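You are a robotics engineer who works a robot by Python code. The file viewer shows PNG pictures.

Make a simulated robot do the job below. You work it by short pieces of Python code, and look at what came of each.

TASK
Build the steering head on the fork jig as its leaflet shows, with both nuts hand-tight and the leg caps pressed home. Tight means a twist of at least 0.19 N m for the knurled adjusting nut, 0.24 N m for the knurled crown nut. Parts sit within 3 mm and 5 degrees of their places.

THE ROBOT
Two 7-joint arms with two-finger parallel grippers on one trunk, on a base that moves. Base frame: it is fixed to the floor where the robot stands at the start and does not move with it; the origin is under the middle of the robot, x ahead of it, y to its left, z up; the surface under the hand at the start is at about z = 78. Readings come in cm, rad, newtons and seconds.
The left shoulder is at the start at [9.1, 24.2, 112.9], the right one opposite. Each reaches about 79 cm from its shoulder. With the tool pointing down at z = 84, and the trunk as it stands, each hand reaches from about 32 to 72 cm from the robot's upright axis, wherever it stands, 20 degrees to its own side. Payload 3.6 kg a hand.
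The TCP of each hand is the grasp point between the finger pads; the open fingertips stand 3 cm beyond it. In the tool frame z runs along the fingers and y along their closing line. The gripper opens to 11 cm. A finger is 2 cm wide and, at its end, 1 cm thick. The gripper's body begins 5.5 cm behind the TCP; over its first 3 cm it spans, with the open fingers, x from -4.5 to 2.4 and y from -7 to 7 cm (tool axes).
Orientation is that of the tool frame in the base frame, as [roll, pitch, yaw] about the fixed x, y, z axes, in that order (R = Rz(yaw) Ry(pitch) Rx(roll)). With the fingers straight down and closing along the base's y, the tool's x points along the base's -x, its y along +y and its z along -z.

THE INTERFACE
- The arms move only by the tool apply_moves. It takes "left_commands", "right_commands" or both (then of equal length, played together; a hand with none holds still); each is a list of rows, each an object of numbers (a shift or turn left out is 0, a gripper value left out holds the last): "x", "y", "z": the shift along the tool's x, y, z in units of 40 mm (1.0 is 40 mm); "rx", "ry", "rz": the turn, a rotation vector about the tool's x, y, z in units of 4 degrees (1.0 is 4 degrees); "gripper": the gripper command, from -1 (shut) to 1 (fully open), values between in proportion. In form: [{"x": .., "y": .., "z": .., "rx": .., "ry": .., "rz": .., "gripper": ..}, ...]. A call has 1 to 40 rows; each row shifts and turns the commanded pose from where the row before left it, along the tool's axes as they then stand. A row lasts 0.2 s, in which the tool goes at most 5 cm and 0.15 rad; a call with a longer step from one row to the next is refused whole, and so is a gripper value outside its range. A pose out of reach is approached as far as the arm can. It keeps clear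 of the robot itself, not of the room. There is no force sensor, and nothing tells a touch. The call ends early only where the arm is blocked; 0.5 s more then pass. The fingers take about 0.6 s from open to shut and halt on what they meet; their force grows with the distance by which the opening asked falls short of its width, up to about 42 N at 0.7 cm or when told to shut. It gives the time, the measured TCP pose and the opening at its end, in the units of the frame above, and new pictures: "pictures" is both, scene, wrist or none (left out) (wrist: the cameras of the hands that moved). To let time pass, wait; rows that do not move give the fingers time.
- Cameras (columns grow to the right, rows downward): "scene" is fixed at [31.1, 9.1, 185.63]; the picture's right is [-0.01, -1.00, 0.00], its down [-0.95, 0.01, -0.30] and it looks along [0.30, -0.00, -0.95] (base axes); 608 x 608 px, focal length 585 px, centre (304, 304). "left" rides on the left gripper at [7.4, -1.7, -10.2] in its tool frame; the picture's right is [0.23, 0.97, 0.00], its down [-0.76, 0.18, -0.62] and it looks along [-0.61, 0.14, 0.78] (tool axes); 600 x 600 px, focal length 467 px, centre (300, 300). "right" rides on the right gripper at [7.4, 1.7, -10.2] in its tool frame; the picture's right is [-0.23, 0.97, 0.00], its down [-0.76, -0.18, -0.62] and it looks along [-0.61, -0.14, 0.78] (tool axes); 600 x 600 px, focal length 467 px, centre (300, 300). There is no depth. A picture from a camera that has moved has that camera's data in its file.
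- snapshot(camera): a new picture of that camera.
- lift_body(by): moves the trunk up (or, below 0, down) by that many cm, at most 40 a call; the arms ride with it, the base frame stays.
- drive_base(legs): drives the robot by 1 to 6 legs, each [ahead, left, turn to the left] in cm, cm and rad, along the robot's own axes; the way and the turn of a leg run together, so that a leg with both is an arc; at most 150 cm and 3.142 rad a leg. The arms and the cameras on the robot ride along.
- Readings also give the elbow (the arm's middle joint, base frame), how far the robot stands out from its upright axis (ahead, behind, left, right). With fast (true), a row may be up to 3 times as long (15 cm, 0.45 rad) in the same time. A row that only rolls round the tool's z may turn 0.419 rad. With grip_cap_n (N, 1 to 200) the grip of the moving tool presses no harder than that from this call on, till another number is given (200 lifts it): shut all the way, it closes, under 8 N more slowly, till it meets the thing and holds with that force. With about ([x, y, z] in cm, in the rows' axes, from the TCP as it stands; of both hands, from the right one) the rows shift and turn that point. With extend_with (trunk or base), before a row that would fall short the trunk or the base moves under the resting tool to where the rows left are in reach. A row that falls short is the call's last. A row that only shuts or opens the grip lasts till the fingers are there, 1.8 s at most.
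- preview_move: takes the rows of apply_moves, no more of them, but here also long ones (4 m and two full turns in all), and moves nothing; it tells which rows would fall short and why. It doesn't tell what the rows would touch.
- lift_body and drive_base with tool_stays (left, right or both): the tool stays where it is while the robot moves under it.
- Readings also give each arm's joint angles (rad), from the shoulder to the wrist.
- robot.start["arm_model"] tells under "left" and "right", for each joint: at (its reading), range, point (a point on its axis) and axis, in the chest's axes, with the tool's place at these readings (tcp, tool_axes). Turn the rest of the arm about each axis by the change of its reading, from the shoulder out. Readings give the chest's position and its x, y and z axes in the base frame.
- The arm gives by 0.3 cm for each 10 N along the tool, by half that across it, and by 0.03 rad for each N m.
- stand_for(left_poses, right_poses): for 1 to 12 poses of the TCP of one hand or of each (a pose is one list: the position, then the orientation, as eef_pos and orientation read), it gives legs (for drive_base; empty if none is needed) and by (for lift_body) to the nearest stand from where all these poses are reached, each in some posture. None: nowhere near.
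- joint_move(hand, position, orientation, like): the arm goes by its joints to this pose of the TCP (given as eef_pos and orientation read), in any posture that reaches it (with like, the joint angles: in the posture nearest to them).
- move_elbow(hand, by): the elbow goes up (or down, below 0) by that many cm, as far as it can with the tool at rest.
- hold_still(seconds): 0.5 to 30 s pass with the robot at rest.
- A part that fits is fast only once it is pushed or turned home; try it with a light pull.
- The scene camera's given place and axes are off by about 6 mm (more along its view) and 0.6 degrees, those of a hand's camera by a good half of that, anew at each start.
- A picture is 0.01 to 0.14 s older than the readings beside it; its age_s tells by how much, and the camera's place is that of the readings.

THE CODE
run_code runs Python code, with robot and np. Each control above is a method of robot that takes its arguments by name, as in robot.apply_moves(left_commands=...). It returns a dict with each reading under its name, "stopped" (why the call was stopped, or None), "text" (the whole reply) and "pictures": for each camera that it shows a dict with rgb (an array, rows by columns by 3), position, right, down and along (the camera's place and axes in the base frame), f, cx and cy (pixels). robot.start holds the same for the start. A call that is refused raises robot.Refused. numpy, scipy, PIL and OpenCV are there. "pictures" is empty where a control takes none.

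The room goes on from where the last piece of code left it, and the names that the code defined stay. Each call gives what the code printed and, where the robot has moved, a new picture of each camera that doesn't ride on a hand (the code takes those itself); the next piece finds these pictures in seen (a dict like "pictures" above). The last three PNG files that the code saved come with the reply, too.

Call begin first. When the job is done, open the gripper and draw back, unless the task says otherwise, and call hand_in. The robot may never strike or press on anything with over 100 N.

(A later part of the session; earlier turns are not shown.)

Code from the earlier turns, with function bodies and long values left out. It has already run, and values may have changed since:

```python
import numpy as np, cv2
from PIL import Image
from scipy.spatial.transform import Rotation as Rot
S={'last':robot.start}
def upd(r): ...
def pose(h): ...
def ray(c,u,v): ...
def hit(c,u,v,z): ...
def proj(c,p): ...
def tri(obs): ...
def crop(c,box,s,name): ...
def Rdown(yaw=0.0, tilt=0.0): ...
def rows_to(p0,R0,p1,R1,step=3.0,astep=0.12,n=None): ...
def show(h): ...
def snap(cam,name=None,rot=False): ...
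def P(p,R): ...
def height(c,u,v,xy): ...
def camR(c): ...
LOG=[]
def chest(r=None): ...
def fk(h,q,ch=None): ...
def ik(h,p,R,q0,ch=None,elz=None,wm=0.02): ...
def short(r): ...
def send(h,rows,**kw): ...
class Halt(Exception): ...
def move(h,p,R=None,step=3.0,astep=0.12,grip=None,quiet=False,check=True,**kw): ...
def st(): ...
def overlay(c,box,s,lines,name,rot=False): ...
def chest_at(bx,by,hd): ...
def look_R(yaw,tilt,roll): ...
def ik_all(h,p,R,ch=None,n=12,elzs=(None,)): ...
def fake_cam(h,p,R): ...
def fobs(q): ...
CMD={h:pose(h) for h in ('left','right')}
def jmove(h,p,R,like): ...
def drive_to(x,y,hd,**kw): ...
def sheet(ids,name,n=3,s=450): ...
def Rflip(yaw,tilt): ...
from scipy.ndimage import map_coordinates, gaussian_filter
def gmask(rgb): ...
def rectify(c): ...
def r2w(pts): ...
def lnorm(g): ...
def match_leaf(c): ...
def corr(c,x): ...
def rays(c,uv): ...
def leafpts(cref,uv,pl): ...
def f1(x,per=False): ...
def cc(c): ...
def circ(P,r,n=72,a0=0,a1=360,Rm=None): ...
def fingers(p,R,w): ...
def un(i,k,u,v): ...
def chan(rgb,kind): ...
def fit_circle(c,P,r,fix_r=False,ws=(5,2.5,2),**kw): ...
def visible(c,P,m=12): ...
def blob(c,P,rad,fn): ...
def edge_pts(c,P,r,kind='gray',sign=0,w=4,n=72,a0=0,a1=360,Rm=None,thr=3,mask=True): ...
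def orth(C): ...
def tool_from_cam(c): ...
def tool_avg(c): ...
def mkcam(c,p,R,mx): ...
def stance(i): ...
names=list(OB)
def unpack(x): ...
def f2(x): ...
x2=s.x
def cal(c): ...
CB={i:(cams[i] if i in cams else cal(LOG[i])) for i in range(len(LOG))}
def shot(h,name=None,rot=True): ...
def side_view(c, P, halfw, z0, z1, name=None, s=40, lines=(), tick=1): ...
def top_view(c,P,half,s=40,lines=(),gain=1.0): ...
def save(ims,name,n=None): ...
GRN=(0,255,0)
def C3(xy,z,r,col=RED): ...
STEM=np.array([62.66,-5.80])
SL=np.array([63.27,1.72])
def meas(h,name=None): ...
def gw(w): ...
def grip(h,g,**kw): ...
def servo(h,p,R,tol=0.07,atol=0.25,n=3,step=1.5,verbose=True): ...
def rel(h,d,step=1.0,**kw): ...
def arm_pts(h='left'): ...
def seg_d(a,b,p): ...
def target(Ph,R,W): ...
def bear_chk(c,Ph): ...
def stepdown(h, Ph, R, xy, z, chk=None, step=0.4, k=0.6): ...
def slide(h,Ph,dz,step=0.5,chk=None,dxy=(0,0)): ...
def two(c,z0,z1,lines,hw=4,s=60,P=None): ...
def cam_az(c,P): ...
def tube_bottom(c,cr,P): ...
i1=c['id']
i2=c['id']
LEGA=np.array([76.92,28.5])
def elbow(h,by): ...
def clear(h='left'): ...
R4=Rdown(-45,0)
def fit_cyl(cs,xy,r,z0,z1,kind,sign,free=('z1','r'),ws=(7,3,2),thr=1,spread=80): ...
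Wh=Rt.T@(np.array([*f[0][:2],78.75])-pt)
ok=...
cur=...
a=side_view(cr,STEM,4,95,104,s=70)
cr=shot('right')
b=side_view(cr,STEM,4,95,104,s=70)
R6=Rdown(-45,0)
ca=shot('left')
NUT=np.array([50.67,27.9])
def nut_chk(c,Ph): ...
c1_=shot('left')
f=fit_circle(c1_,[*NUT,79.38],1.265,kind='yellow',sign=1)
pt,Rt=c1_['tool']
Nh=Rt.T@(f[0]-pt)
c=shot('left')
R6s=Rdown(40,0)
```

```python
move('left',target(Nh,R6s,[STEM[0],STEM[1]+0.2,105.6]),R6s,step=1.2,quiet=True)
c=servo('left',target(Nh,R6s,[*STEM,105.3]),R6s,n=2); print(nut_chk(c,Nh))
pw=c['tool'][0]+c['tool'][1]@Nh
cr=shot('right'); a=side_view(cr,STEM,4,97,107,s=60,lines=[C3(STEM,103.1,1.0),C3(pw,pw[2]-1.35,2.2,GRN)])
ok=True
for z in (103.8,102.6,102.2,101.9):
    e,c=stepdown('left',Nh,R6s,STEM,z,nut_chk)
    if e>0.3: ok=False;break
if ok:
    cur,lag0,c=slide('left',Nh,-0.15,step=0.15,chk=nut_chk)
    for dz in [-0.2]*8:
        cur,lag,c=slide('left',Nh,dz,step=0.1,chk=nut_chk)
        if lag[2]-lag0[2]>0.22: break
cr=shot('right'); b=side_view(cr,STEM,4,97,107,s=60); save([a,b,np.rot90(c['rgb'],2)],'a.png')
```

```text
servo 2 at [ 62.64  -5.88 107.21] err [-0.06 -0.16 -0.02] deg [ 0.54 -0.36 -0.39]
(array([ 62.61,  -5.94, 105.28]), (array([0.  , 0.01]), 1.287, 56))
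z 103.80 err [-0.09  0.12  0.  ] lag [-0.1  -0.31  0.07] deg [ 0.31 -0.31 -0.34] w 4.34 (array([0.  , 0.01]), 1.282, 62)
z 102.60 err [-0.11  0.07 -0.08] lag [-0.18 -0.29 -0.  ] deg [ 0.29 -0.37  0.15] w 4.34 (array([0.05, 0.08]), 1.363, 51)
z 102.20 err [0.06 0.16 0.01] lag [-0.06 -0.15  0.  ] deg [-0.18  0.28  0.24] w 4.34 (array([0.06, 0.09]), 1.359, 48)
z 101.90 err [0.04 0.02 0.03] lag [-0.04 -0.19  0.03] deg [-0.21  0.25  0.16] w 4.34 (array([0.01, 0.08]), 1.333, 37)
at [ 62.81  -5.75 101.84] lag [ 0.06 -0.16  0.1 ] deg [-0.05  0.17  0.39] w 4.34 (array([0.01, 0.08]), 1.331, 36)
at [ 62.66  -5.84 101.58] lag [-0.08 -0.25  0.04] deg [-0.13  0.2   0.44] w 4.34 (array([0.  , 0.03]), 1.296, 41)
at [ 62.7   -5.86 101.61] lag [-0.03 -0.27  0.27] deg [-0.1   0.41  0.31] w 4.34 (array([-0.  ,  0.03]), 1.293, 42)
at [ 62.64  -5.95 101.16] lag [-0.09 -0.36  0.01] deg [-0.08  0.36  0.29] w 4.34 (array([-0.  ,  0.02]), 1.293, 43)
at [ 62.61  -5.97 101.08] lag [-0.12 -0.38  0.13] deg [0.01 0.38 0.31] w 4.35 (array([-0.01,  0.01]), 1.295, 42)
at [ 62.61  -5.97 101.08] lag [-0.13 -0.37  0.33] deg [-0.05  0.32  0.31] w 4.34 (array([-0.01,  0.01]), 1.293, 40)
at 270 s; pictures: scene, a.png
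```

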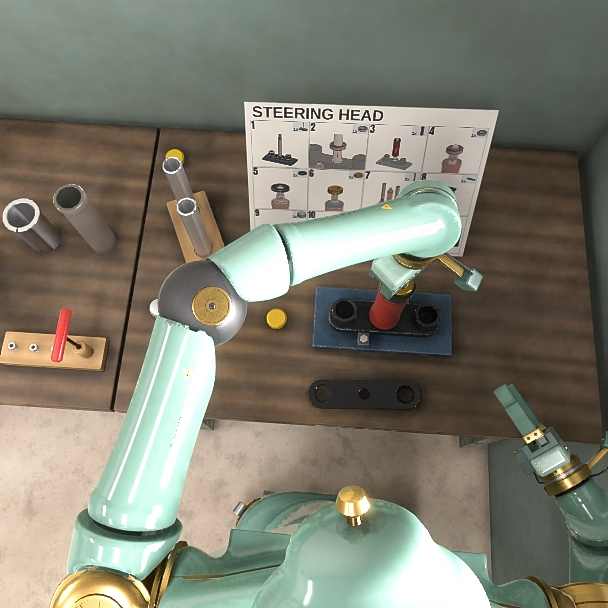

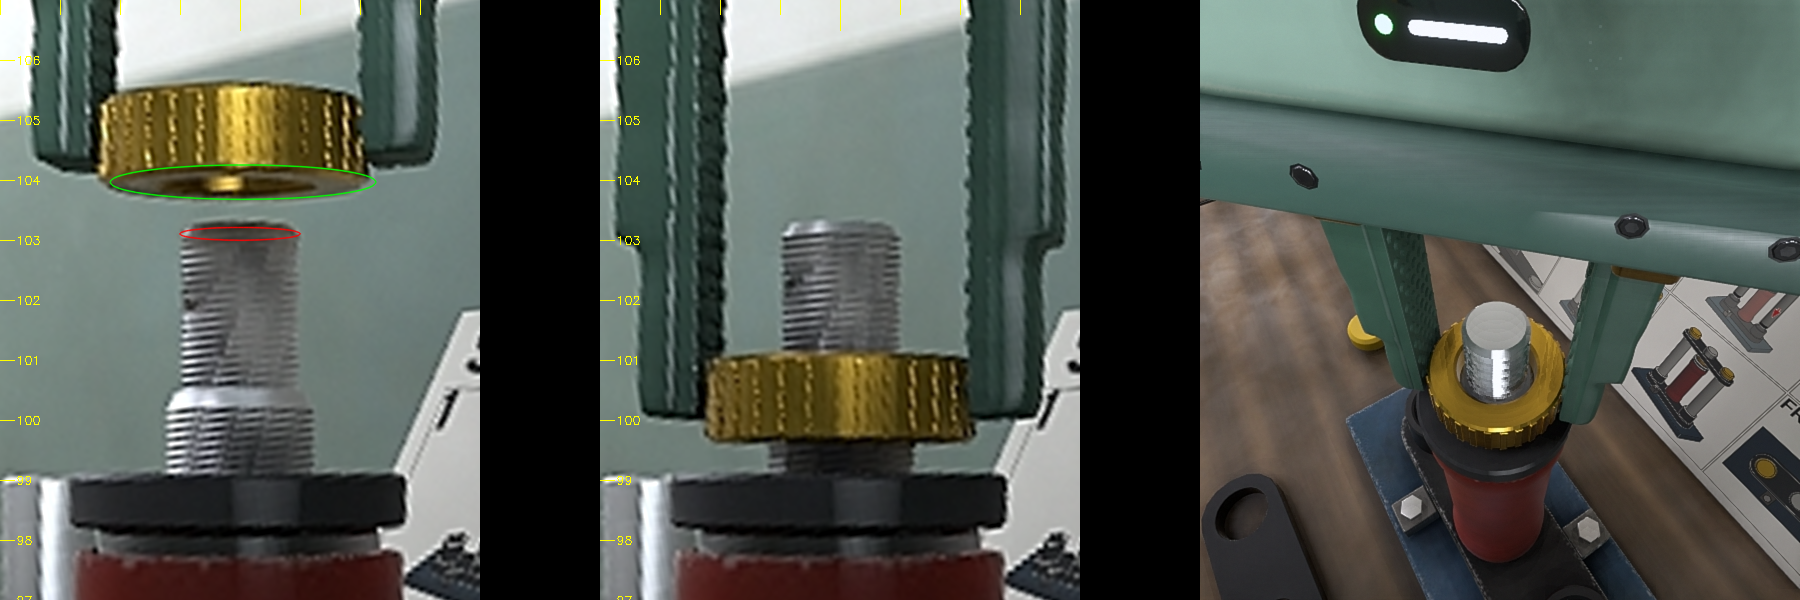

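```python
def yaw_of(R): return np.degrees(np.arctan2(-R[1,0],-R[0,0]))
def turn(h,Ph,deg,dz=0.,dxy=(0,0),astep=0.13,quiet=False):
    # deg>0: clockwise seen from above, about the vertical through the held point
    p0,R0=CMD[h]; n=int(np.ceil(abs(np.radians(deg))/astep)); rows=[]; p,R=p0,R0
    for i in range(1,n+1):
        R1=Rot.from_euler('z',-deg*i/n,degrees=True).as_matrix()@R0
        p1=p0+R0@Ph-R1@Ph+np.array([dxy[0],dxy[1],dz])*i/n
        rows+=rows_to(p,R,p1,R1,n=1); p,R=p1,R1
    t=robot.preview_move(**{h+'_commands':rows[:40]})['text']
    if 'every row is in reach' not in t: raise Halt(t)
    r=send(h,rows); CMD[h]=(p,R)
    if r['stopped'] or short(r): show(h); CMD[h]=pose(h); raise Halt('turn ended early')
    pm,Rm,c=meas(h); a=np.degrees(Rot.from_matrix(Rm@R.T).as_rotvec()); cur=pm+Rm@Ph
    if not quiet: print('yaw %.1f'%yaw_of(Rm),'at',cur,'lag',pm-p,'deg',a,'w',S['last'][h+'_gripper_width'],'q7',S['last'][h+'_joint angles'][6])
    return cur,pm-p,a,c
tot=0; dz=0; dxy=(-0.03,-0.12)
for k in range(10):
    cur,lag,a,c=turn('left',Nh,30,dz,dxy); tot+=30; dxy=(0,0)
    dz=float(np.clip(lag[2]-0.28,-0.15,0))
    if a[2]>1.0: break
print(tot)
cr=shot('right'); b=side_view(cr,STEM,4,97,107,s=60); save([b,np.rot90(c['rgb'],2)],'a.png')
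```

```text
yaw 10.0 at [ 62.58  -5.88 101.02] lag [-0.14 -0.17  0.28] deg [0.1  0.06 0.22] w 4.34 q7 1.92
yaw -19.9 at [ 62.56  -5.89 101.04] lag [-0.16 -0.19  0.3 ] deg [0.13 0.07 0.31] w 4.34 q7 1.461
yaw -50.0 at [ 62.66  -5.75 101.03] lag [-0.05 -0.05  0.28] deg [0.42 0.27 0.18] w 4.34 q7 0.99
yaw -79.7 at [ 62.66  -5.78 101.03] lag [-0.06 -0.07  0.29] deg [0.2  0.15 0.49] w 4.34 q7 0.52
yaw -109.9 at [ 62.7   -5.77 100.91] lag [-0.02 -0.07  0.17] deg [0.19 0.   0.3 ] w 4.34 q7 0.045
yaw -139.9 at [ 62.74  -5.8  100.92] lag [ 0.01 -0.1   0.28] deg [ 0.44 -0.35  0.28] w 4.34 q7 -0.429
yaw -170.1 at [ 62.76  -5.82 100.91] lag [ 0.04 -0.12  0.27] deg [ 0.17 -0.21  0.05] w 4.34 q7 -0.916
yaw 160.2 at [ 62.74  -5.83 100.89] lag [ 0.01 -0.12  0.26] deg [ 0.01 -0.31  0.42] w 4.34 q7 -1.395
yaw 130.1 at [ 62.78  -5.89 100.92] lag [ 0.05 -0.18  0.32] deg [ 0.02 -0.24  0.25] w 4.34 q7 -1.878
yaw 99.9 at [ 62.77  -5.97 100.88] lag [ 0.05 -0.27  0.27] deg [ 0.18 -0.13  0.05] w 4.34 q7 -2.391
300
at 283 s; pictures: scene, a.png
```

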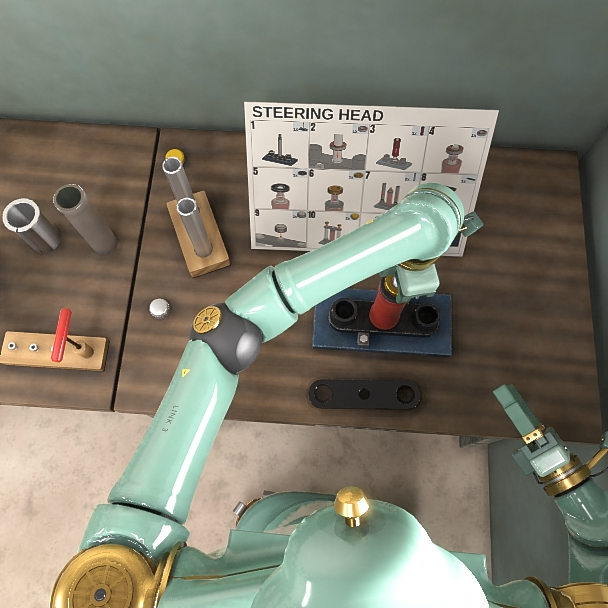

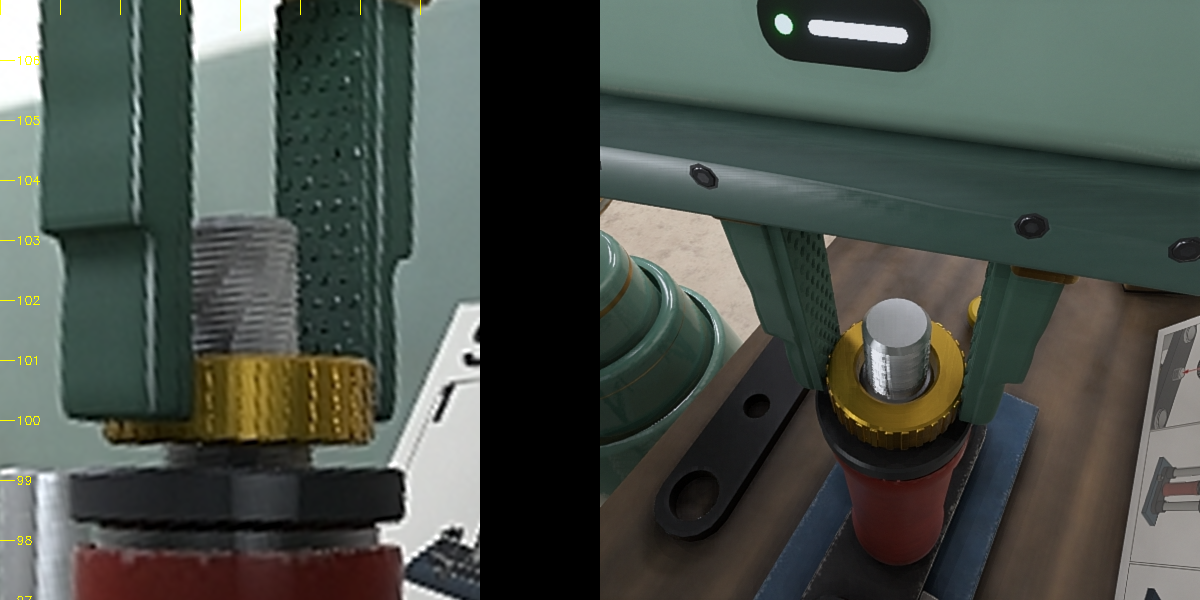

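```python
def roll(h,deg):
    p0,R0=CMD[h]; n=int(np.ceil(abs(deg)/20)); rows=[dict(rz=float(deg/n/4))]*n
    t=robot.preview_move(**{h+'_commands':rows})['text']
    if 'every row is in reach' not in t: raise Halt(t)
    r=send(h,rows); CMD[h]=(p0,R0@Rot.from_euler('z',deg,degrees=True).as_matrix())
    if r['stopped'] or short(r): show(h); CMD[h]=pose(h); raise Halt('roll ended early')
def regrip(ztcp,back,yaw,w,force):
    rel('left',[0,0,0.2]); grip('left',gw(w))
    roll('left',-back)
    c=servo('left',[*STEM,ztcp],Rdown(yaw,0),tol=0.08,atol=0.35,n=3)
    pm0=c['tool'][0]; lagf=pm0-CMD['left'][0]; a0=np.degrees(Rot.from_matrix(c['tool'][1]@CMD['left'][1].T).as_rotvec())
    grip('left',-1,grip_cap_n=force)
    pm,Rm,c=meas('left'); Ph=Rm.T@(np.array([*STEM,pm[2]-2])-pm); Ph[1]=0
    print('free lag',lagf,a0,'after close',pm-CMD['left'][0],'Ph',Ph)
    return Ph,lagf
def screw(Ph,lagf,n=10,deg=30,lim=1.0):
    dz=-0.1; tot=0
    for k in range(n):
        cur,lag,a,c=turn('left',Ph,deg,dz); tot+=deg
        dz=float(np.clip(lag[2]-lagf[2]-0.15,-0.12,0.05))
        if a[2]>lim: return tot,True,c
    return tot,False,c
Ph,lagf=regrip(102.9,300,40,6.0,30)
cr=shot('right'); a_=side_view(cr,STEM,4,97,105,s=70)
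tot,tight,c=screw(Ph,lagf); print(tot,tight)
cr=shot('right'); b=side_view(cr,STEM,4,97,105,s=70); save([a_,b],'a.png')
```

```text
width 5.99 None
servo 3 at [ 62.71  -5.76 102.83] err [ 0.05  0.04 -0.07] deg [-0.18  0.01 -0.12]
width 4.34 None
free lag [-0.06 -0.27  0.1 ] [-0.13 -0.1  -0.04] after close [-0.08 -0.39  0.16] Ph [-0.04  0.    2.  ]
yaw 10.0 at [ 62.76  -5.83 100.89] lag [-0.04 -0.36  0.26] deg [-0.08  0.1   0.12] w 4.34 q7 1.916
yaw -19.8 at [ 62.71  -5.83 100.85] lag [-0.09 -0.36  0.21] deg [-0.01  0.02  0.23] w 4.34 q7 1.457
yaw -50.1 at [ 62.7   -5.85 100.89] lag [-0.09 -0.37  0.3 ] deg [-0.14  0.11 -0.02] w 4.34 q7 0.986
yaw -79.8 at [ 62.73  -5.83 100.87] lag [-0.06 -0.35  0.23] deg [-0.05  0.13  0.27] w 4.34 q7 0.515
yaw -110.0 at [ 62.69  -5.9  100.82] lag [-0.1  -0.43  0.21] deg [-0.02  0.14  0.1 ] w 4.34 q7 0.037
yaw -139.5 at [ 62.74  -5.88 100.83] lag [-0.05 -0.41  0.26] deg [-0.1   0.28  0.61] w 4.34 q7 -0.436
yaw -170.1 at [ 62.69  -5.84 100.84] lag [-0.1  -0.37  0.25] deg [-0.06  0.05  0.01] w 4.34 q7 -0.923
yaw 160.2 at [ 62.71  -5.86 100.82] lag [-0.09 -0.39  0.24] deg [ 0.02 -0.01  0.31] w 4.34 q7 -1.401
yaw 130.0 at [ 62.66  -5.85 100.86] lag [-0.13 -0.38  0.29] deg [0.   0.01 0.07] w 4.34 q7 -1.888
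yaw 100.2 at [ 62.67  -5.84 100.78] lag [-0.13 -0.37  0.17] deg [-0.09 -0.04  0.31] w 4.34 q7 -2.396
300 False
at 305 s; pictures: scene, a.png
```

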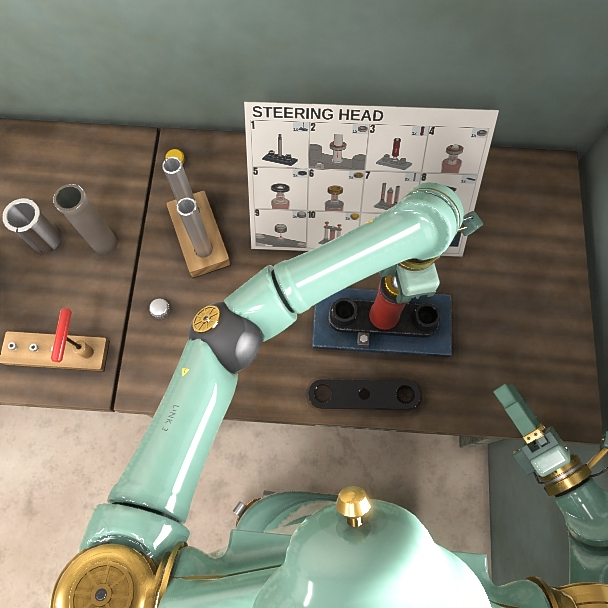

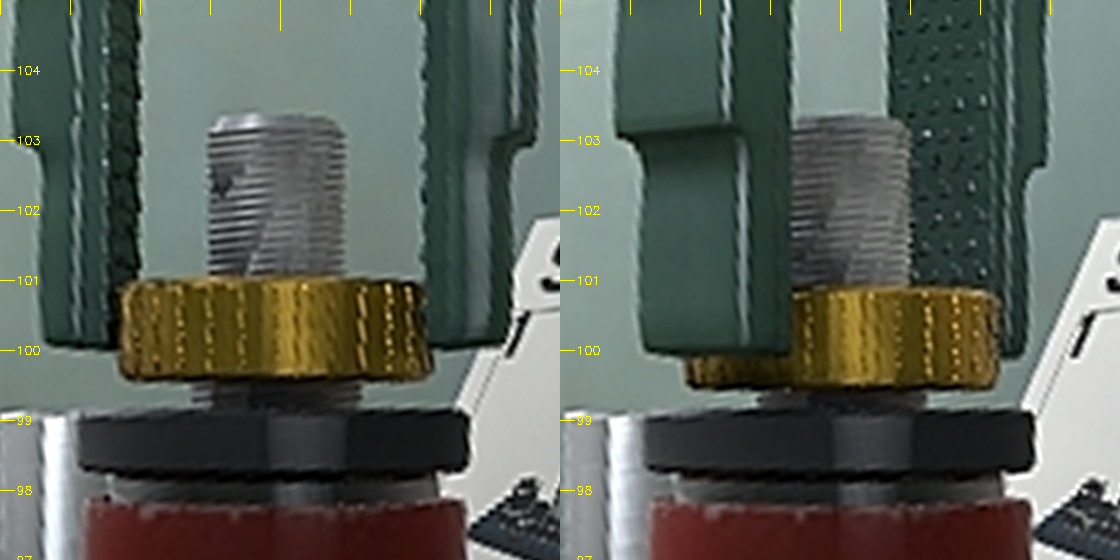

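```python
ims=[]
for zt in (102.75,102.65):
    Ph,lagf=regrip(zt,tot,40,6.0,15)
    tot,tight,c=screw(Ph,lagf,lim=0.9); print(tot,tight)
    cr=shot('right'); ims.append(side_view(cr,STEM,4,97,105,s=70))
    if tight: break
save(ims,'a.png')
```

```text
width 6.07 None
servo 1 at [ 62.73  -5.77 102.69] err [ 0.07  0.03 -0.06] deg [ 0.12 -0.01 -0.26]
width 4.31 None
free lag [-0.06 -0.23  0.01] [ 0.32 -0.02  0.  ] after close [-0.09 -0.31 -0.05] Ph [0. 0. 2.]
yaw 9.9 at [ 62.72  -5.89 100.63] lag [-0.06 -0.35  0.06] deg [0.14 0.17 0.13] w 4.31 q7 1.894
yaw -20.4 at [ 62.72  -5.8  100.61] lag [-0.07 -0.25  0.14] deg [ 0.09  0.06 -0.1 ] w 4.31 q7 1.431
yaw -50.2 at [ 62.66  -5.82 100.63] lag [-0.12 -0.26  0.18] deg [-0.18  0.04  0.1 ] w 4.31 q7 0.965
yaw -80.3 at [ 62.7   -5.9  100.62] lag [-0.08 -0.34  0.16] deg [-0.2   0.2  -0.02] w 4.31 q7 0.49
yaw -110.3 at [ 62.68  -5.91 100.62] lag [-0.1  -0.36  0.16] deg [0.16 0.29 0.  ] w 4.31 q7 0.016
yaw -140.4 at [ 62.73  -5.9  100.56] lag [-0.05 -0.35  0.1 ] deg [-0.08  0.39 -0.15] w 4.31 q7 -0.466
yaw -170.3 at [ 62.79  -5.77 100.51] lag [ 0.01 -0.22  0.11] deg [ 0.   -0.03  0.01] w 4.31 q7 -0.941
yaw 159.8 at [ 62.72  -5.83 100.52] lag [-0.06 -0.28  0.18] deg [0.04 0.17 0.05] w 4.31 q7 -1.426
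yaw 129.8 at [ 62.76  -5.9  100.53] lag [-0.02 -0.35  0.18] deg [0.11 0.17 0.08] w 4.31 q7 -1.906
yaw 99.9 at [ 62.68  -5.84 100.5 ] lag [-0.11 -0.29  0.13] deg [-0.05  0.07  0.13] w 4.31 q7 -2.391
300 False
width 6.01 None
servo 3 at [ 62.72  -5.91 102.61] err [ 0.06 -0.11 -0.04] deg [ 0.43 -0.09  0.31]
width 4.37 None
free lag [ 0.04 -0.37  0.07] [0.36 0.02 0.19] after close [ 0.   -0.24 -0.01] Ph [0.05 0.   2.  ]
yaw 10.3 at [ 62.7   -5.87 100.47] lag [ 0.04 -0.3   0.03] deg [ 0.05 -0.33  0.15] w 4.37 q7 1.93
yaw -19.7 at [ 62.61  -5.79 100.48] lag [-0.05 -0.22  0.16] deg [-0.13 -0.15  0.15] w 4.37 q7 1.452
yaw -49.8 at [ 62.71  -5.77 100.46] lag [ 0.05 -0.21  0.2 ] deg [ 0.14 -0.25  0.11] w 4.35 q7 0.984
yaw -80.0 at [ 62.73  -5.77 100.45] lag [ 0.07 -0.21  0.21] deg [ 0.11 -0.09 -0.17] w 4.33 q7 0.503
yaw -110.0 at [ 62.75  -5.76 100.42] lag [ 0.1  -0.2   0.19] deg [-0.01 -0.2  -0.07] w 4.32 q7 0.028
yaw -139.4 at [ 62.92  -5.63 100.36] lag [ 0.27 -0.07  0.16] deg [0.09 0.03 0.5 ] w 4.31 q7 -0.45
yaw -169.5 at [ 62.97  -5.81 100.31] lag [ 0.31 -0.24  0.18] deg [-0.15 -0.31  0.35] w 4.32 q7 -0.932
yaw 160.4 at [ 62.89  -5.94 100.25] lag [ 0.24 -0.38  0.16] deg [ 0.09 -0.09  0.3 ] w 4.39 q7 -1.415
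yaw 130.5 at [ 62.69  -5.88 100.11] lag [ 0.05 -0.32  0.09] deg [-0.07  0.12  0.38] w 4.39 q7 -1.899
yaw 100.6 at [ 62.78  -5.9  100.15] lag [ 0.13 -0.35  0.25] deg [0.3  0.1  0.45] w 4.3 q7 -2.382
300 False
at 347 s; pictures: scene, a.png
```

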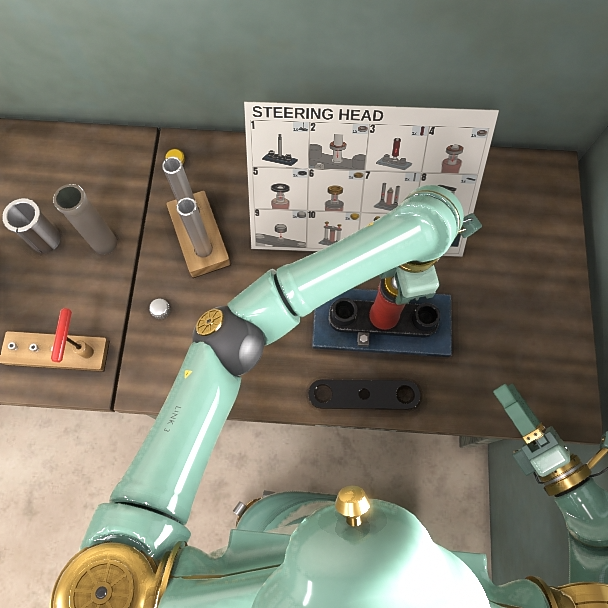

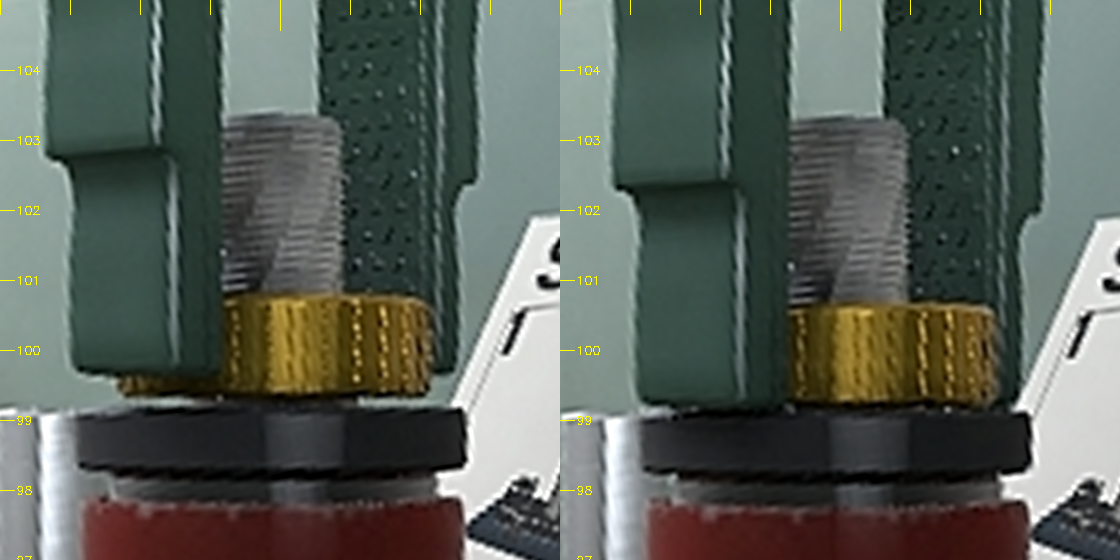

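```python
idsL=[i for i in range(len(LOG)) if LOG[i]['hand']=='left'][-11:]
save([np.array(Image.fromarray(np.rot90(LOG[i]['rgb'],2)).crop((215,290,385,460)).resize((340,340),Image.BICUBIC)) for i in idsL],'a.png',4)
```

```text
at 347 s; pictures: a.png
```

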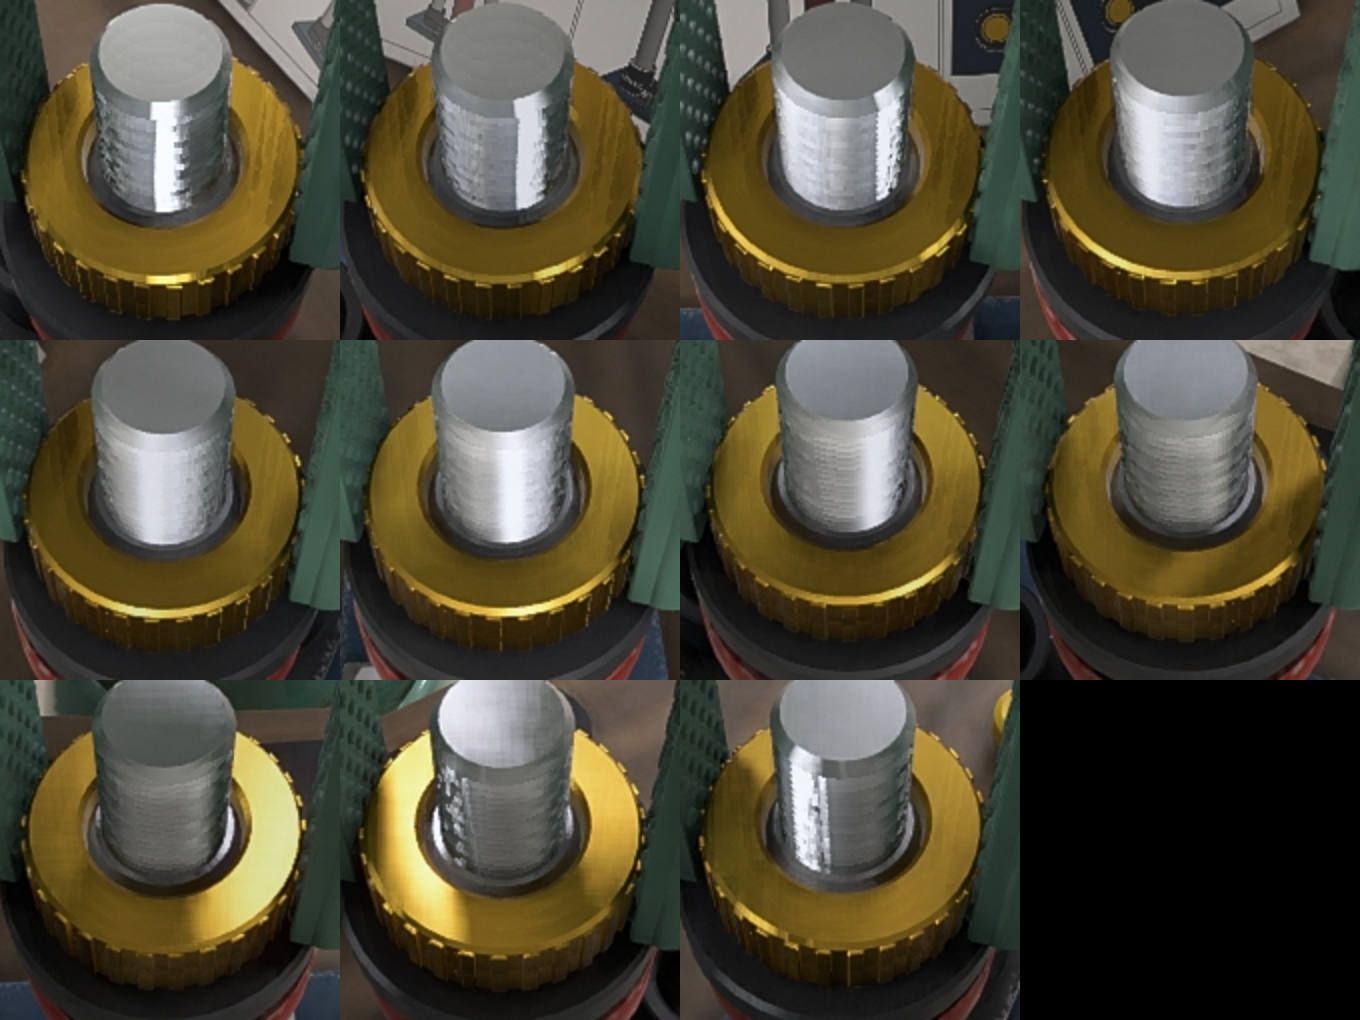

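```python
def knurl(c,ztop,r=2.17,P=None,N=None,kind='gray'):
    # phase of the knurl in the TOOL frame, from the near half of the side wall
    p,R=c['tool']; P=STEM if P is None else P
    az0=cam_az(c,P); yaw=yaw_of(R); a=np.arange(-60,60,0.5)
    img=gaussian_filter(chan(c['rgb'],kind),0.5); prof=0
    for dz in (0.25,0.45,0.65,0.85):
        W=np.stack([P[0]+r*np.cos(np.radians(az0+a)),P[1]+r*np.sin(np.radians(az0+a)),0*a+ztop-dz],1); uv=proj(c,W)-0.5
        prof=prof+map_coordinates(img,[uv[:,1],uv[:,0]],order=1)
    return prof
def strip(c,y0=400,y1=455): return np.array(Image.fromarray(np.rot90(c['rgb'],2)).crop((225,y0,375,y1)).resize((450,(y1-y0)*3),Image.BICUBIC))
Ph,lagf=regrip(102.55,tot,40,6.0,200)
c=shot('left'); ims=[strip(c)]; tot=0
cr=shot('right'); a_=side_view(cr,STEM,4,97,105,s=70)
for k in range(11):
    cur,lag,a,c=turn('left',Ph,4,0); tot+=4; ims.append(strip(c))
    if a[2]>1.2: break
save(ims,'a.png',3); save([a_],'b.png')
```

```text
width 5.97 None
servo 1 at [ 62.71  -5.74 102.5 ] err [ 0.05  0.06 -0.05] deg [0.23 0.11 0.21]
width 4.33 None
free lag [ 0.04 -0.16  0.14] [0.3  0.23 0.33] after close [ 0.05 -0.19  0.1 ] Ph [0.07 0.   2.  ]
yaw 36.3 at [ 62.52  -5.9  100.46] lag [-0.09 -0.28  0.09] deg [ 0.17 -0.05  0.38] w 4.26 q7 2.325
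yaw 33.2 at [ 62.65  -5.8  100.45] lag [ 0.04 -0.18  0.08] deg [0.27 0.11 1.35] w 4.27 q7 2.279
at 355 s; pictures: scene, a.png, b.png
```

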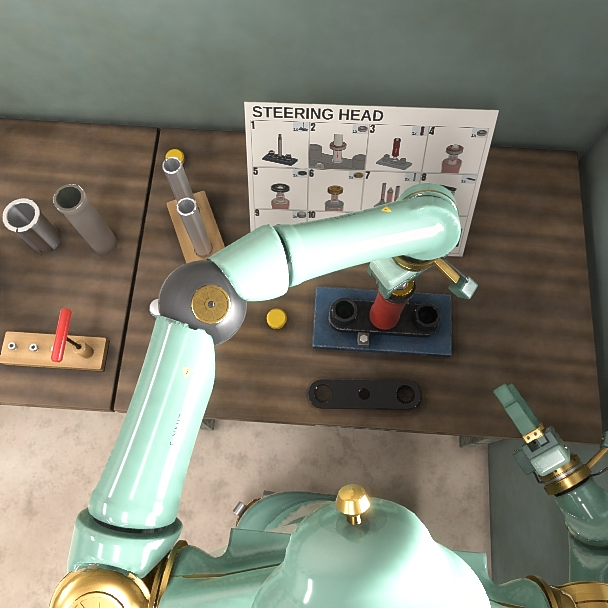

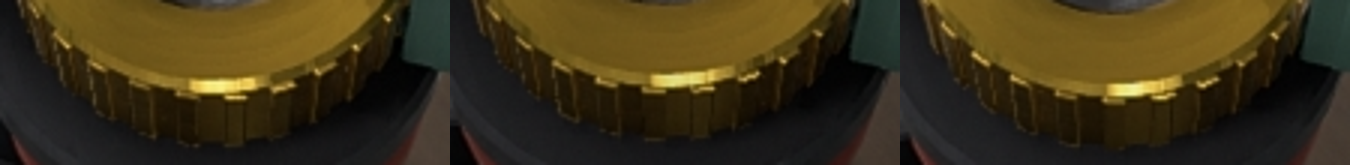

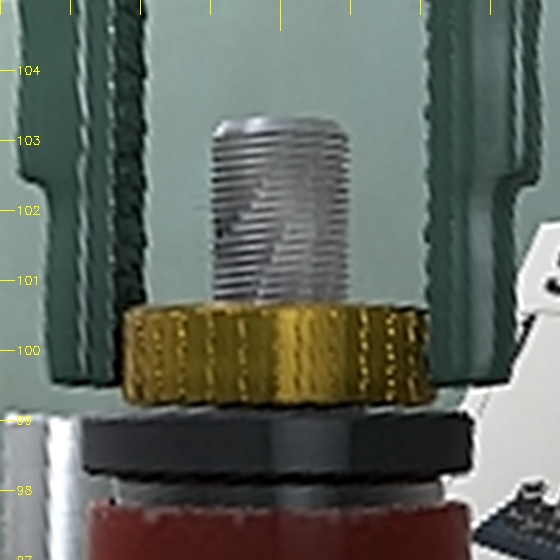

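```python
def wstrip(c,z,r,P=None,az=(-190,-90),h=1.3):
    # side wall unrolled in WORLD azimuth
    P=STEM if P is None else P
    A,Z=np.meshgrid(np.radians(np.arange(az[0],az[1],0.1)),z+0.3-np.arange(0,h+0.3,0.012))
    W=np.stack([P[0]+r*np.cos(A),P[1]+r*np.sin(A),Z],-1); uv=(proj(c,W)-0.5).astype(np.float32)
    return cv2.remap(c['rgb'],uv[...,0],uv[...,1],cv2.INTER_CUBIC)
cr=shot('right'); ims=[wstrip(cr,100.6,2.2,az=(-180,-85))]; i2s=[strip(c)]
for k in range(2):
    cur,lag,a,c=turn('left',Ph,2,0); cr=shot('right'); ims.append(wstrip(cr,100.6,2.2,az=(-180,-85))); i2s.append(strip(c))
save(ims,'a.png',1); save(i2s,'b.png',1)
grip('left',gw(6.5)); pm,Rm,c=meas('left'); print('free',np.degrees(Rot.from_matrix(Rm@CMD['left'][1].T).as_rotvec()))
rel('left',[0,0,6],step=1.5)
move('left',[58,2,110],Rdown(-45,0),quiet=True,grip=1.0); c=shot('left')
for k in ('boltA','boltB'):
    P0=x2[21+3*names.index(k):24+3*names.index(k)]
    if visible(c,P0): print(k,P0,fit_circle(c,P0,0.62,sign=-1,ws=(6,3,2.5)))
cr=shot('right'); save([side_view(cr,STEM,4,97,105,s=80),np.rot90(c['rgb'],2)],'c.png')
```

```text
yaw 31.4 at [ 62.7   -5.81 100.5 ] lag [ 0.09 -0.19  0.14] deg [0.33 0.04 1.51] w 4.26 q7 2.25
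yaw 29.6 at [ 62.68  -5.84 100.45] lag [ 0.07 -0.22  0.09] deg [0.3  0.05 1.69] w 4.28 q7 2.222
width 6.49 None
free [0.29 0.03 0.12]
boltA [58.55 -1.89 82.12] (array([58.59, -1.98, 82.12]), np.float64(0.685203175144063), 72, 0.2790657030002692)
boltB [66.76 -9.75 82.12] None
at 361 s; pictures: scene, a.png, b.png, c.png
```

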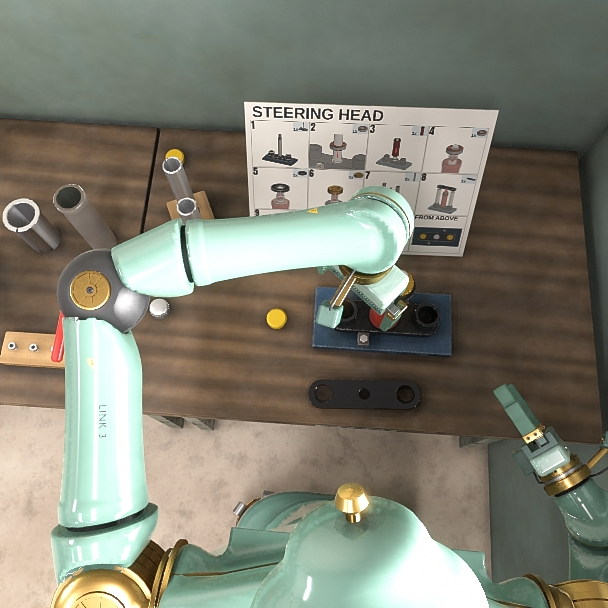

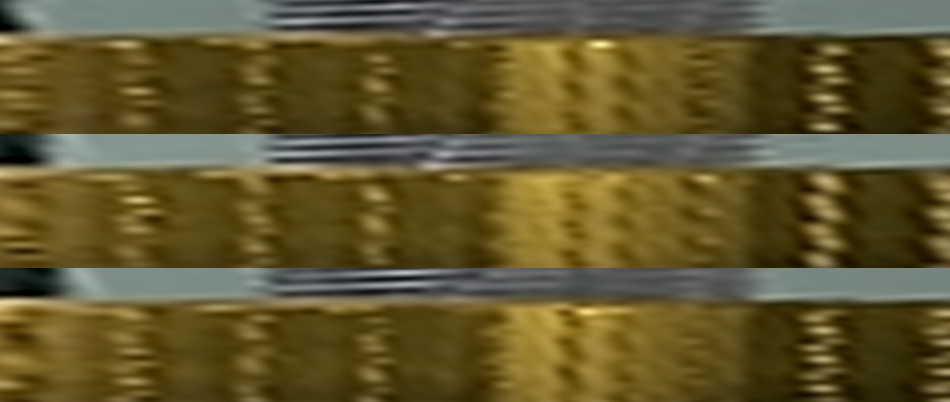

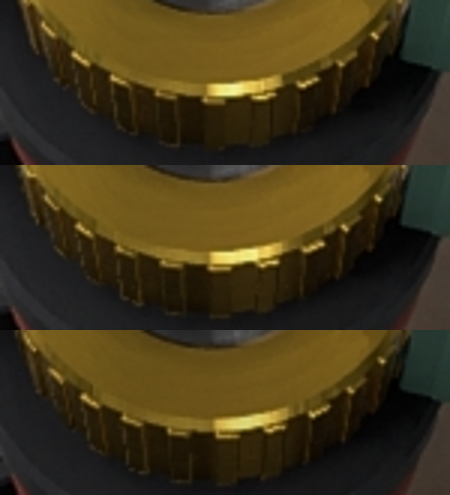

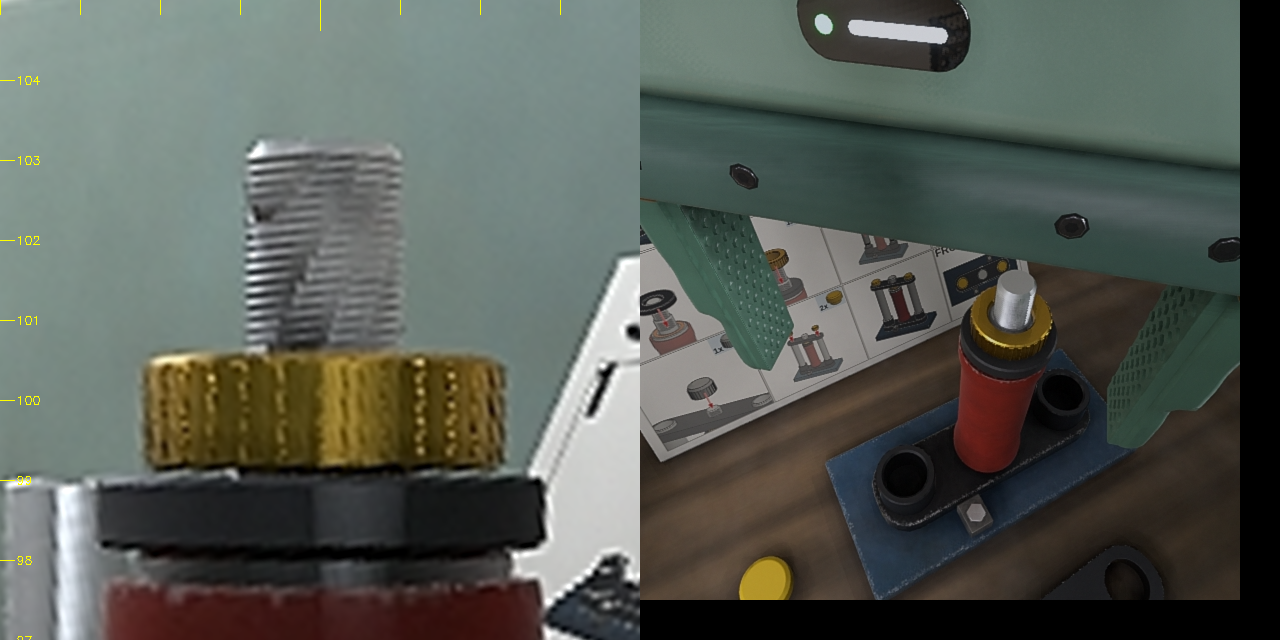

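```python
R7=Rdown(-20,0)
move('left',[70,24,110],R7,step=2.5,quiet=True,grip=gw(5.6))
move('left',[LEGA[0],LEGA[1]+0.2,105],R7,step=2,quiet=True); clear()
c=servo('left',[*LEGA,104],R7,n=2)
for z in (98.9,99,99.1): print(z,[fit_circle(k,[*LEGA,z],1.35,ws=(6,3,2),sign=1) for k in (c,CB[i1],CB[i2])])
L=[C3(LEGA,99,1.6),C3(LEGA,81,1.6)]
save([side_view(CB[16],LEGA,3,77,101,s=30,lines=L),side_view(CB[17],LEGA,3,77,101,s=30,lines=L),side_view(CB[i2],LEGA,3,74,104,s=24,lines=L),side_view(CB[i1],LEGA,3,74,104,s=24,lines=L)],'a.png')
save([np.rot90(c['rgb'],2),top_view(c,[*LEGA,99],2.5,120,L)],'b.png')
```

```text
elbow [ 50.33  39.95 122.71] wrist [ 76.9   28.57 124.33] {'legA': 25.3, 'legB': 26.7, 'pipe': 34.5, 'leaf': 27.5, 'hex': 33.8, 'stem': 42.9}
servo 2 at [ 76.94  28.42 103.9 ] err [ 0.02 -0.08 -0.1 ] deg [ 0.03  0.12 -0.1 ]
98.9 [(array([77.07, 28.43, 98.9 ]), np.float64(1.3439374994780662), 72, 0.10764886367112739), (array([77.08, 28.48, 98.9 ]), np.float64(1.34005565452492), 71, 0.1303511322875379), (array([77.06, 28.43, 98.9 ]), np.float64(1.3358343668945245), 68, 0.14263682839718417)]
99 [(array([77.02, 28.43, 99.  ]), np.float64(1.3355256204457238), 72, 0.10765917426092964), (array([76.99, 28.49, 99.  ]), np.float64(1.3338897483510161), 71, 0.1303528908947849), (array([76.99, 28.49, 99.  ]), np.float64(1.3297004550188092), 68, 0.1427237670469933)]
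99.1 [(array([76.97, 28.44, 99.1 ]), np.float64(1.3271146012612034), 72, 0.10772798578110057), (array([76.9, 28.5, 99.1]), np.float64(1.3277238843534294), 71, 0.13034533477343022), (array([76.91, 28.55, 99.1 ]), np.float64(1.3235667427557238), 68, 0.1427393211111871)]
at 367 s; pictures: scene, a.png, b.png
```

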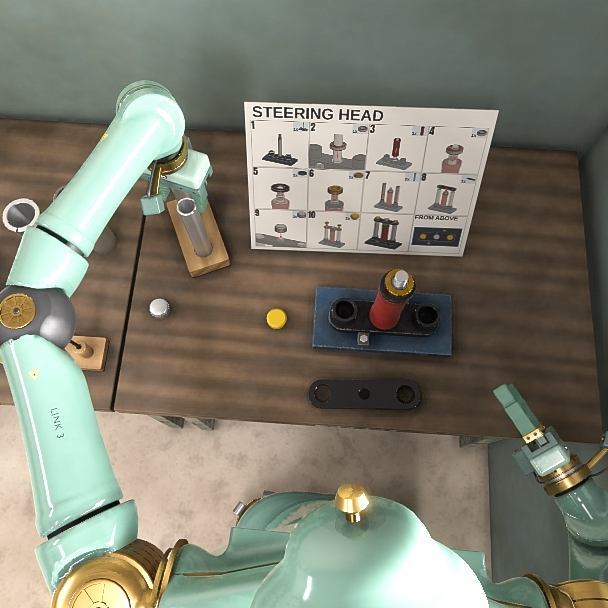

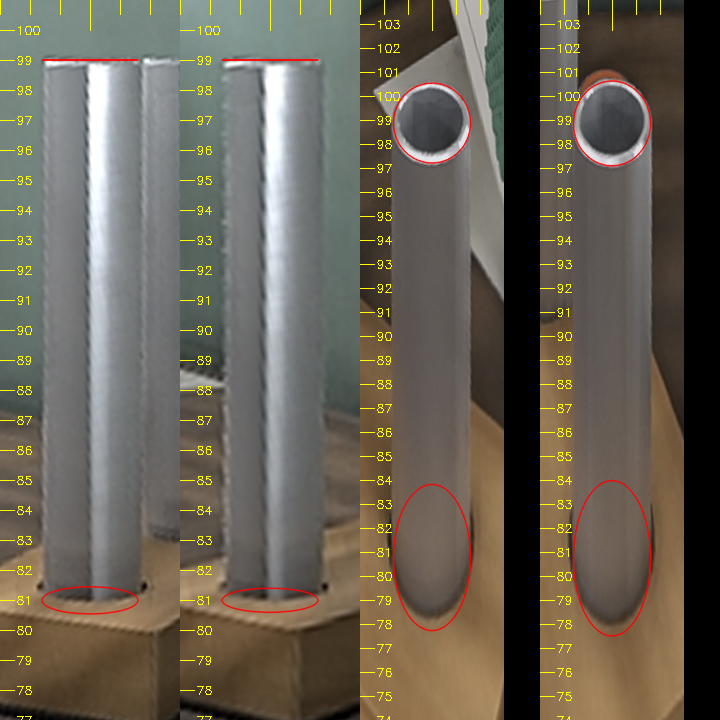

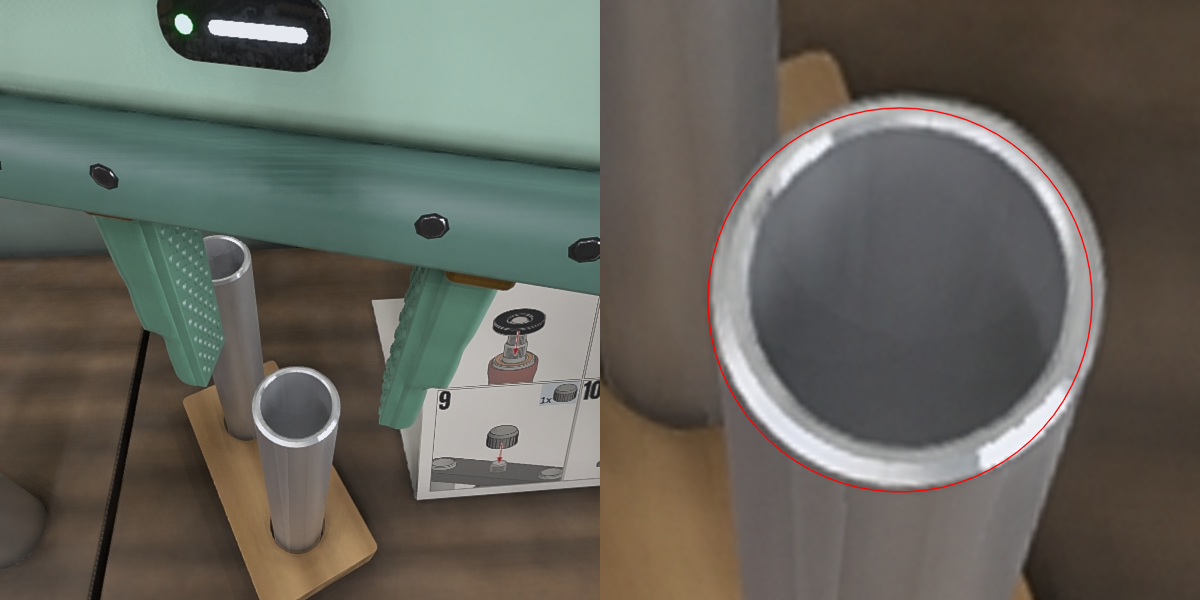

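```python
LEGA=np.array([77.02,28.45])
rel('left',[0.08,-0.03,-5.4],step=1); c=servo('left',[*LEGA,98],R7,n=3)
grip('left',-1,grip_cap_n=200)
c1_=shot('left'); f=fit_circle(c1_,[*LEGA,98.97],1.335,ws=(6,3,2),sign=1); pt,Rt=c1_['tool']; Lh=Rt.T@(f[0]-pt); print(f,pt,Lh)
cur,lag,c=slide('left',Lh,1.0,step=0.34); cur,lag,c=slide('left',Lh,4.0,step=0.7)
cs=cal(snap('scene'))
save([np.rot90(c1_['rgb'],2),np.rot90(c['rgb'],2)],'l.png')
```

```text
servo 3 at [77.05 28.42 97.93] err [ 0.03 -0.03 -0.07] deg [ 0.05  0.13 -0.12]
width 3.29 None
(array([76.82, 28.43, 98.97]), np.float64(1.3244817362450902), 65, 0.16162000397732568) [76.99 28.42 97.96] [ 0.16 -0.05 -1.01]
at [ 76.88  28.47 100.03] lag [ 0.04 -0.04  0.29] deg [ 0.01 -0.03 -0.1 ] w 3.29 
at [ 76.79  28.33 104.15] lag [-0.06 -0.18  0.41] deg [-0.02  0.   -0.07] w 3.29
at 373 s; pictures: scene, l.png
```

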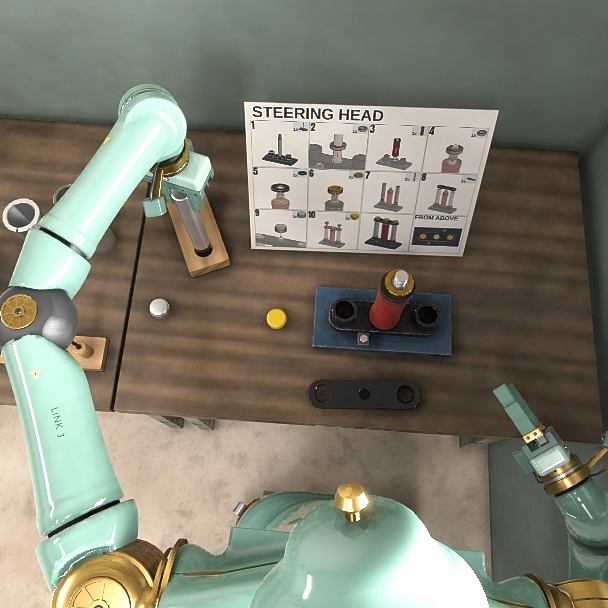

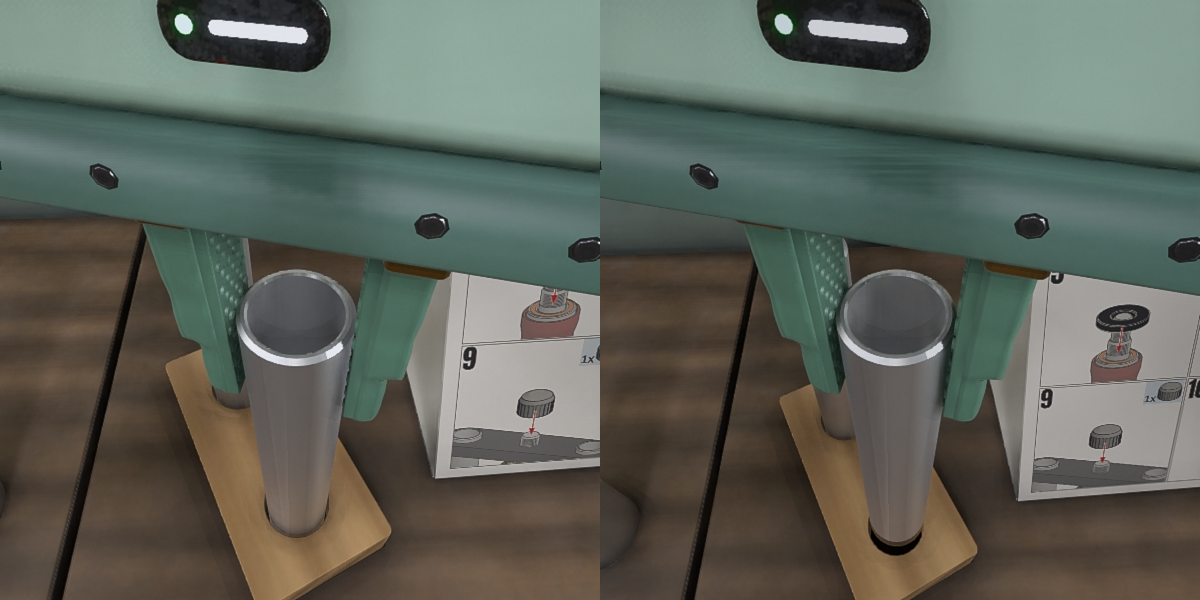

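```python
rel('left',[0,0,5],step=1.5)
R7b=Rdown(-45,0)
move('left',[66,10,108],R7b,step=2,quiet=True)
move('left',target(Lh,R7b,[*SL,108.5]),R7b,step=1.5,quiet=True)
c=servo('left',target(Lh,R7b,[*SL,107.5]),R7b,n=2)
pt=c['tool'][0]+c['tool'][1]@Lh; print(pt)
cr=shot('right'); L=[C3(SL,84.8,1.72),C3(SL,87,1.65,GRN),C3(SL,95,1.65,GRN),C3(SL,103,1.65,GRN)]
save([side_view(cr,SL,3,82,108,s=36,lines=L),top_view(c,[*SL,85],5,80,L,1.5)],'a.png')
```

```text
servo 2 at [ 63.34   1.55 106.41] err [-0.08 -0.09 -0.08] deg [ 0.18 -0.03 -0.32]
[ 63.19   1.63 107.42]
at 381 s; pictures: scene, a.png
```

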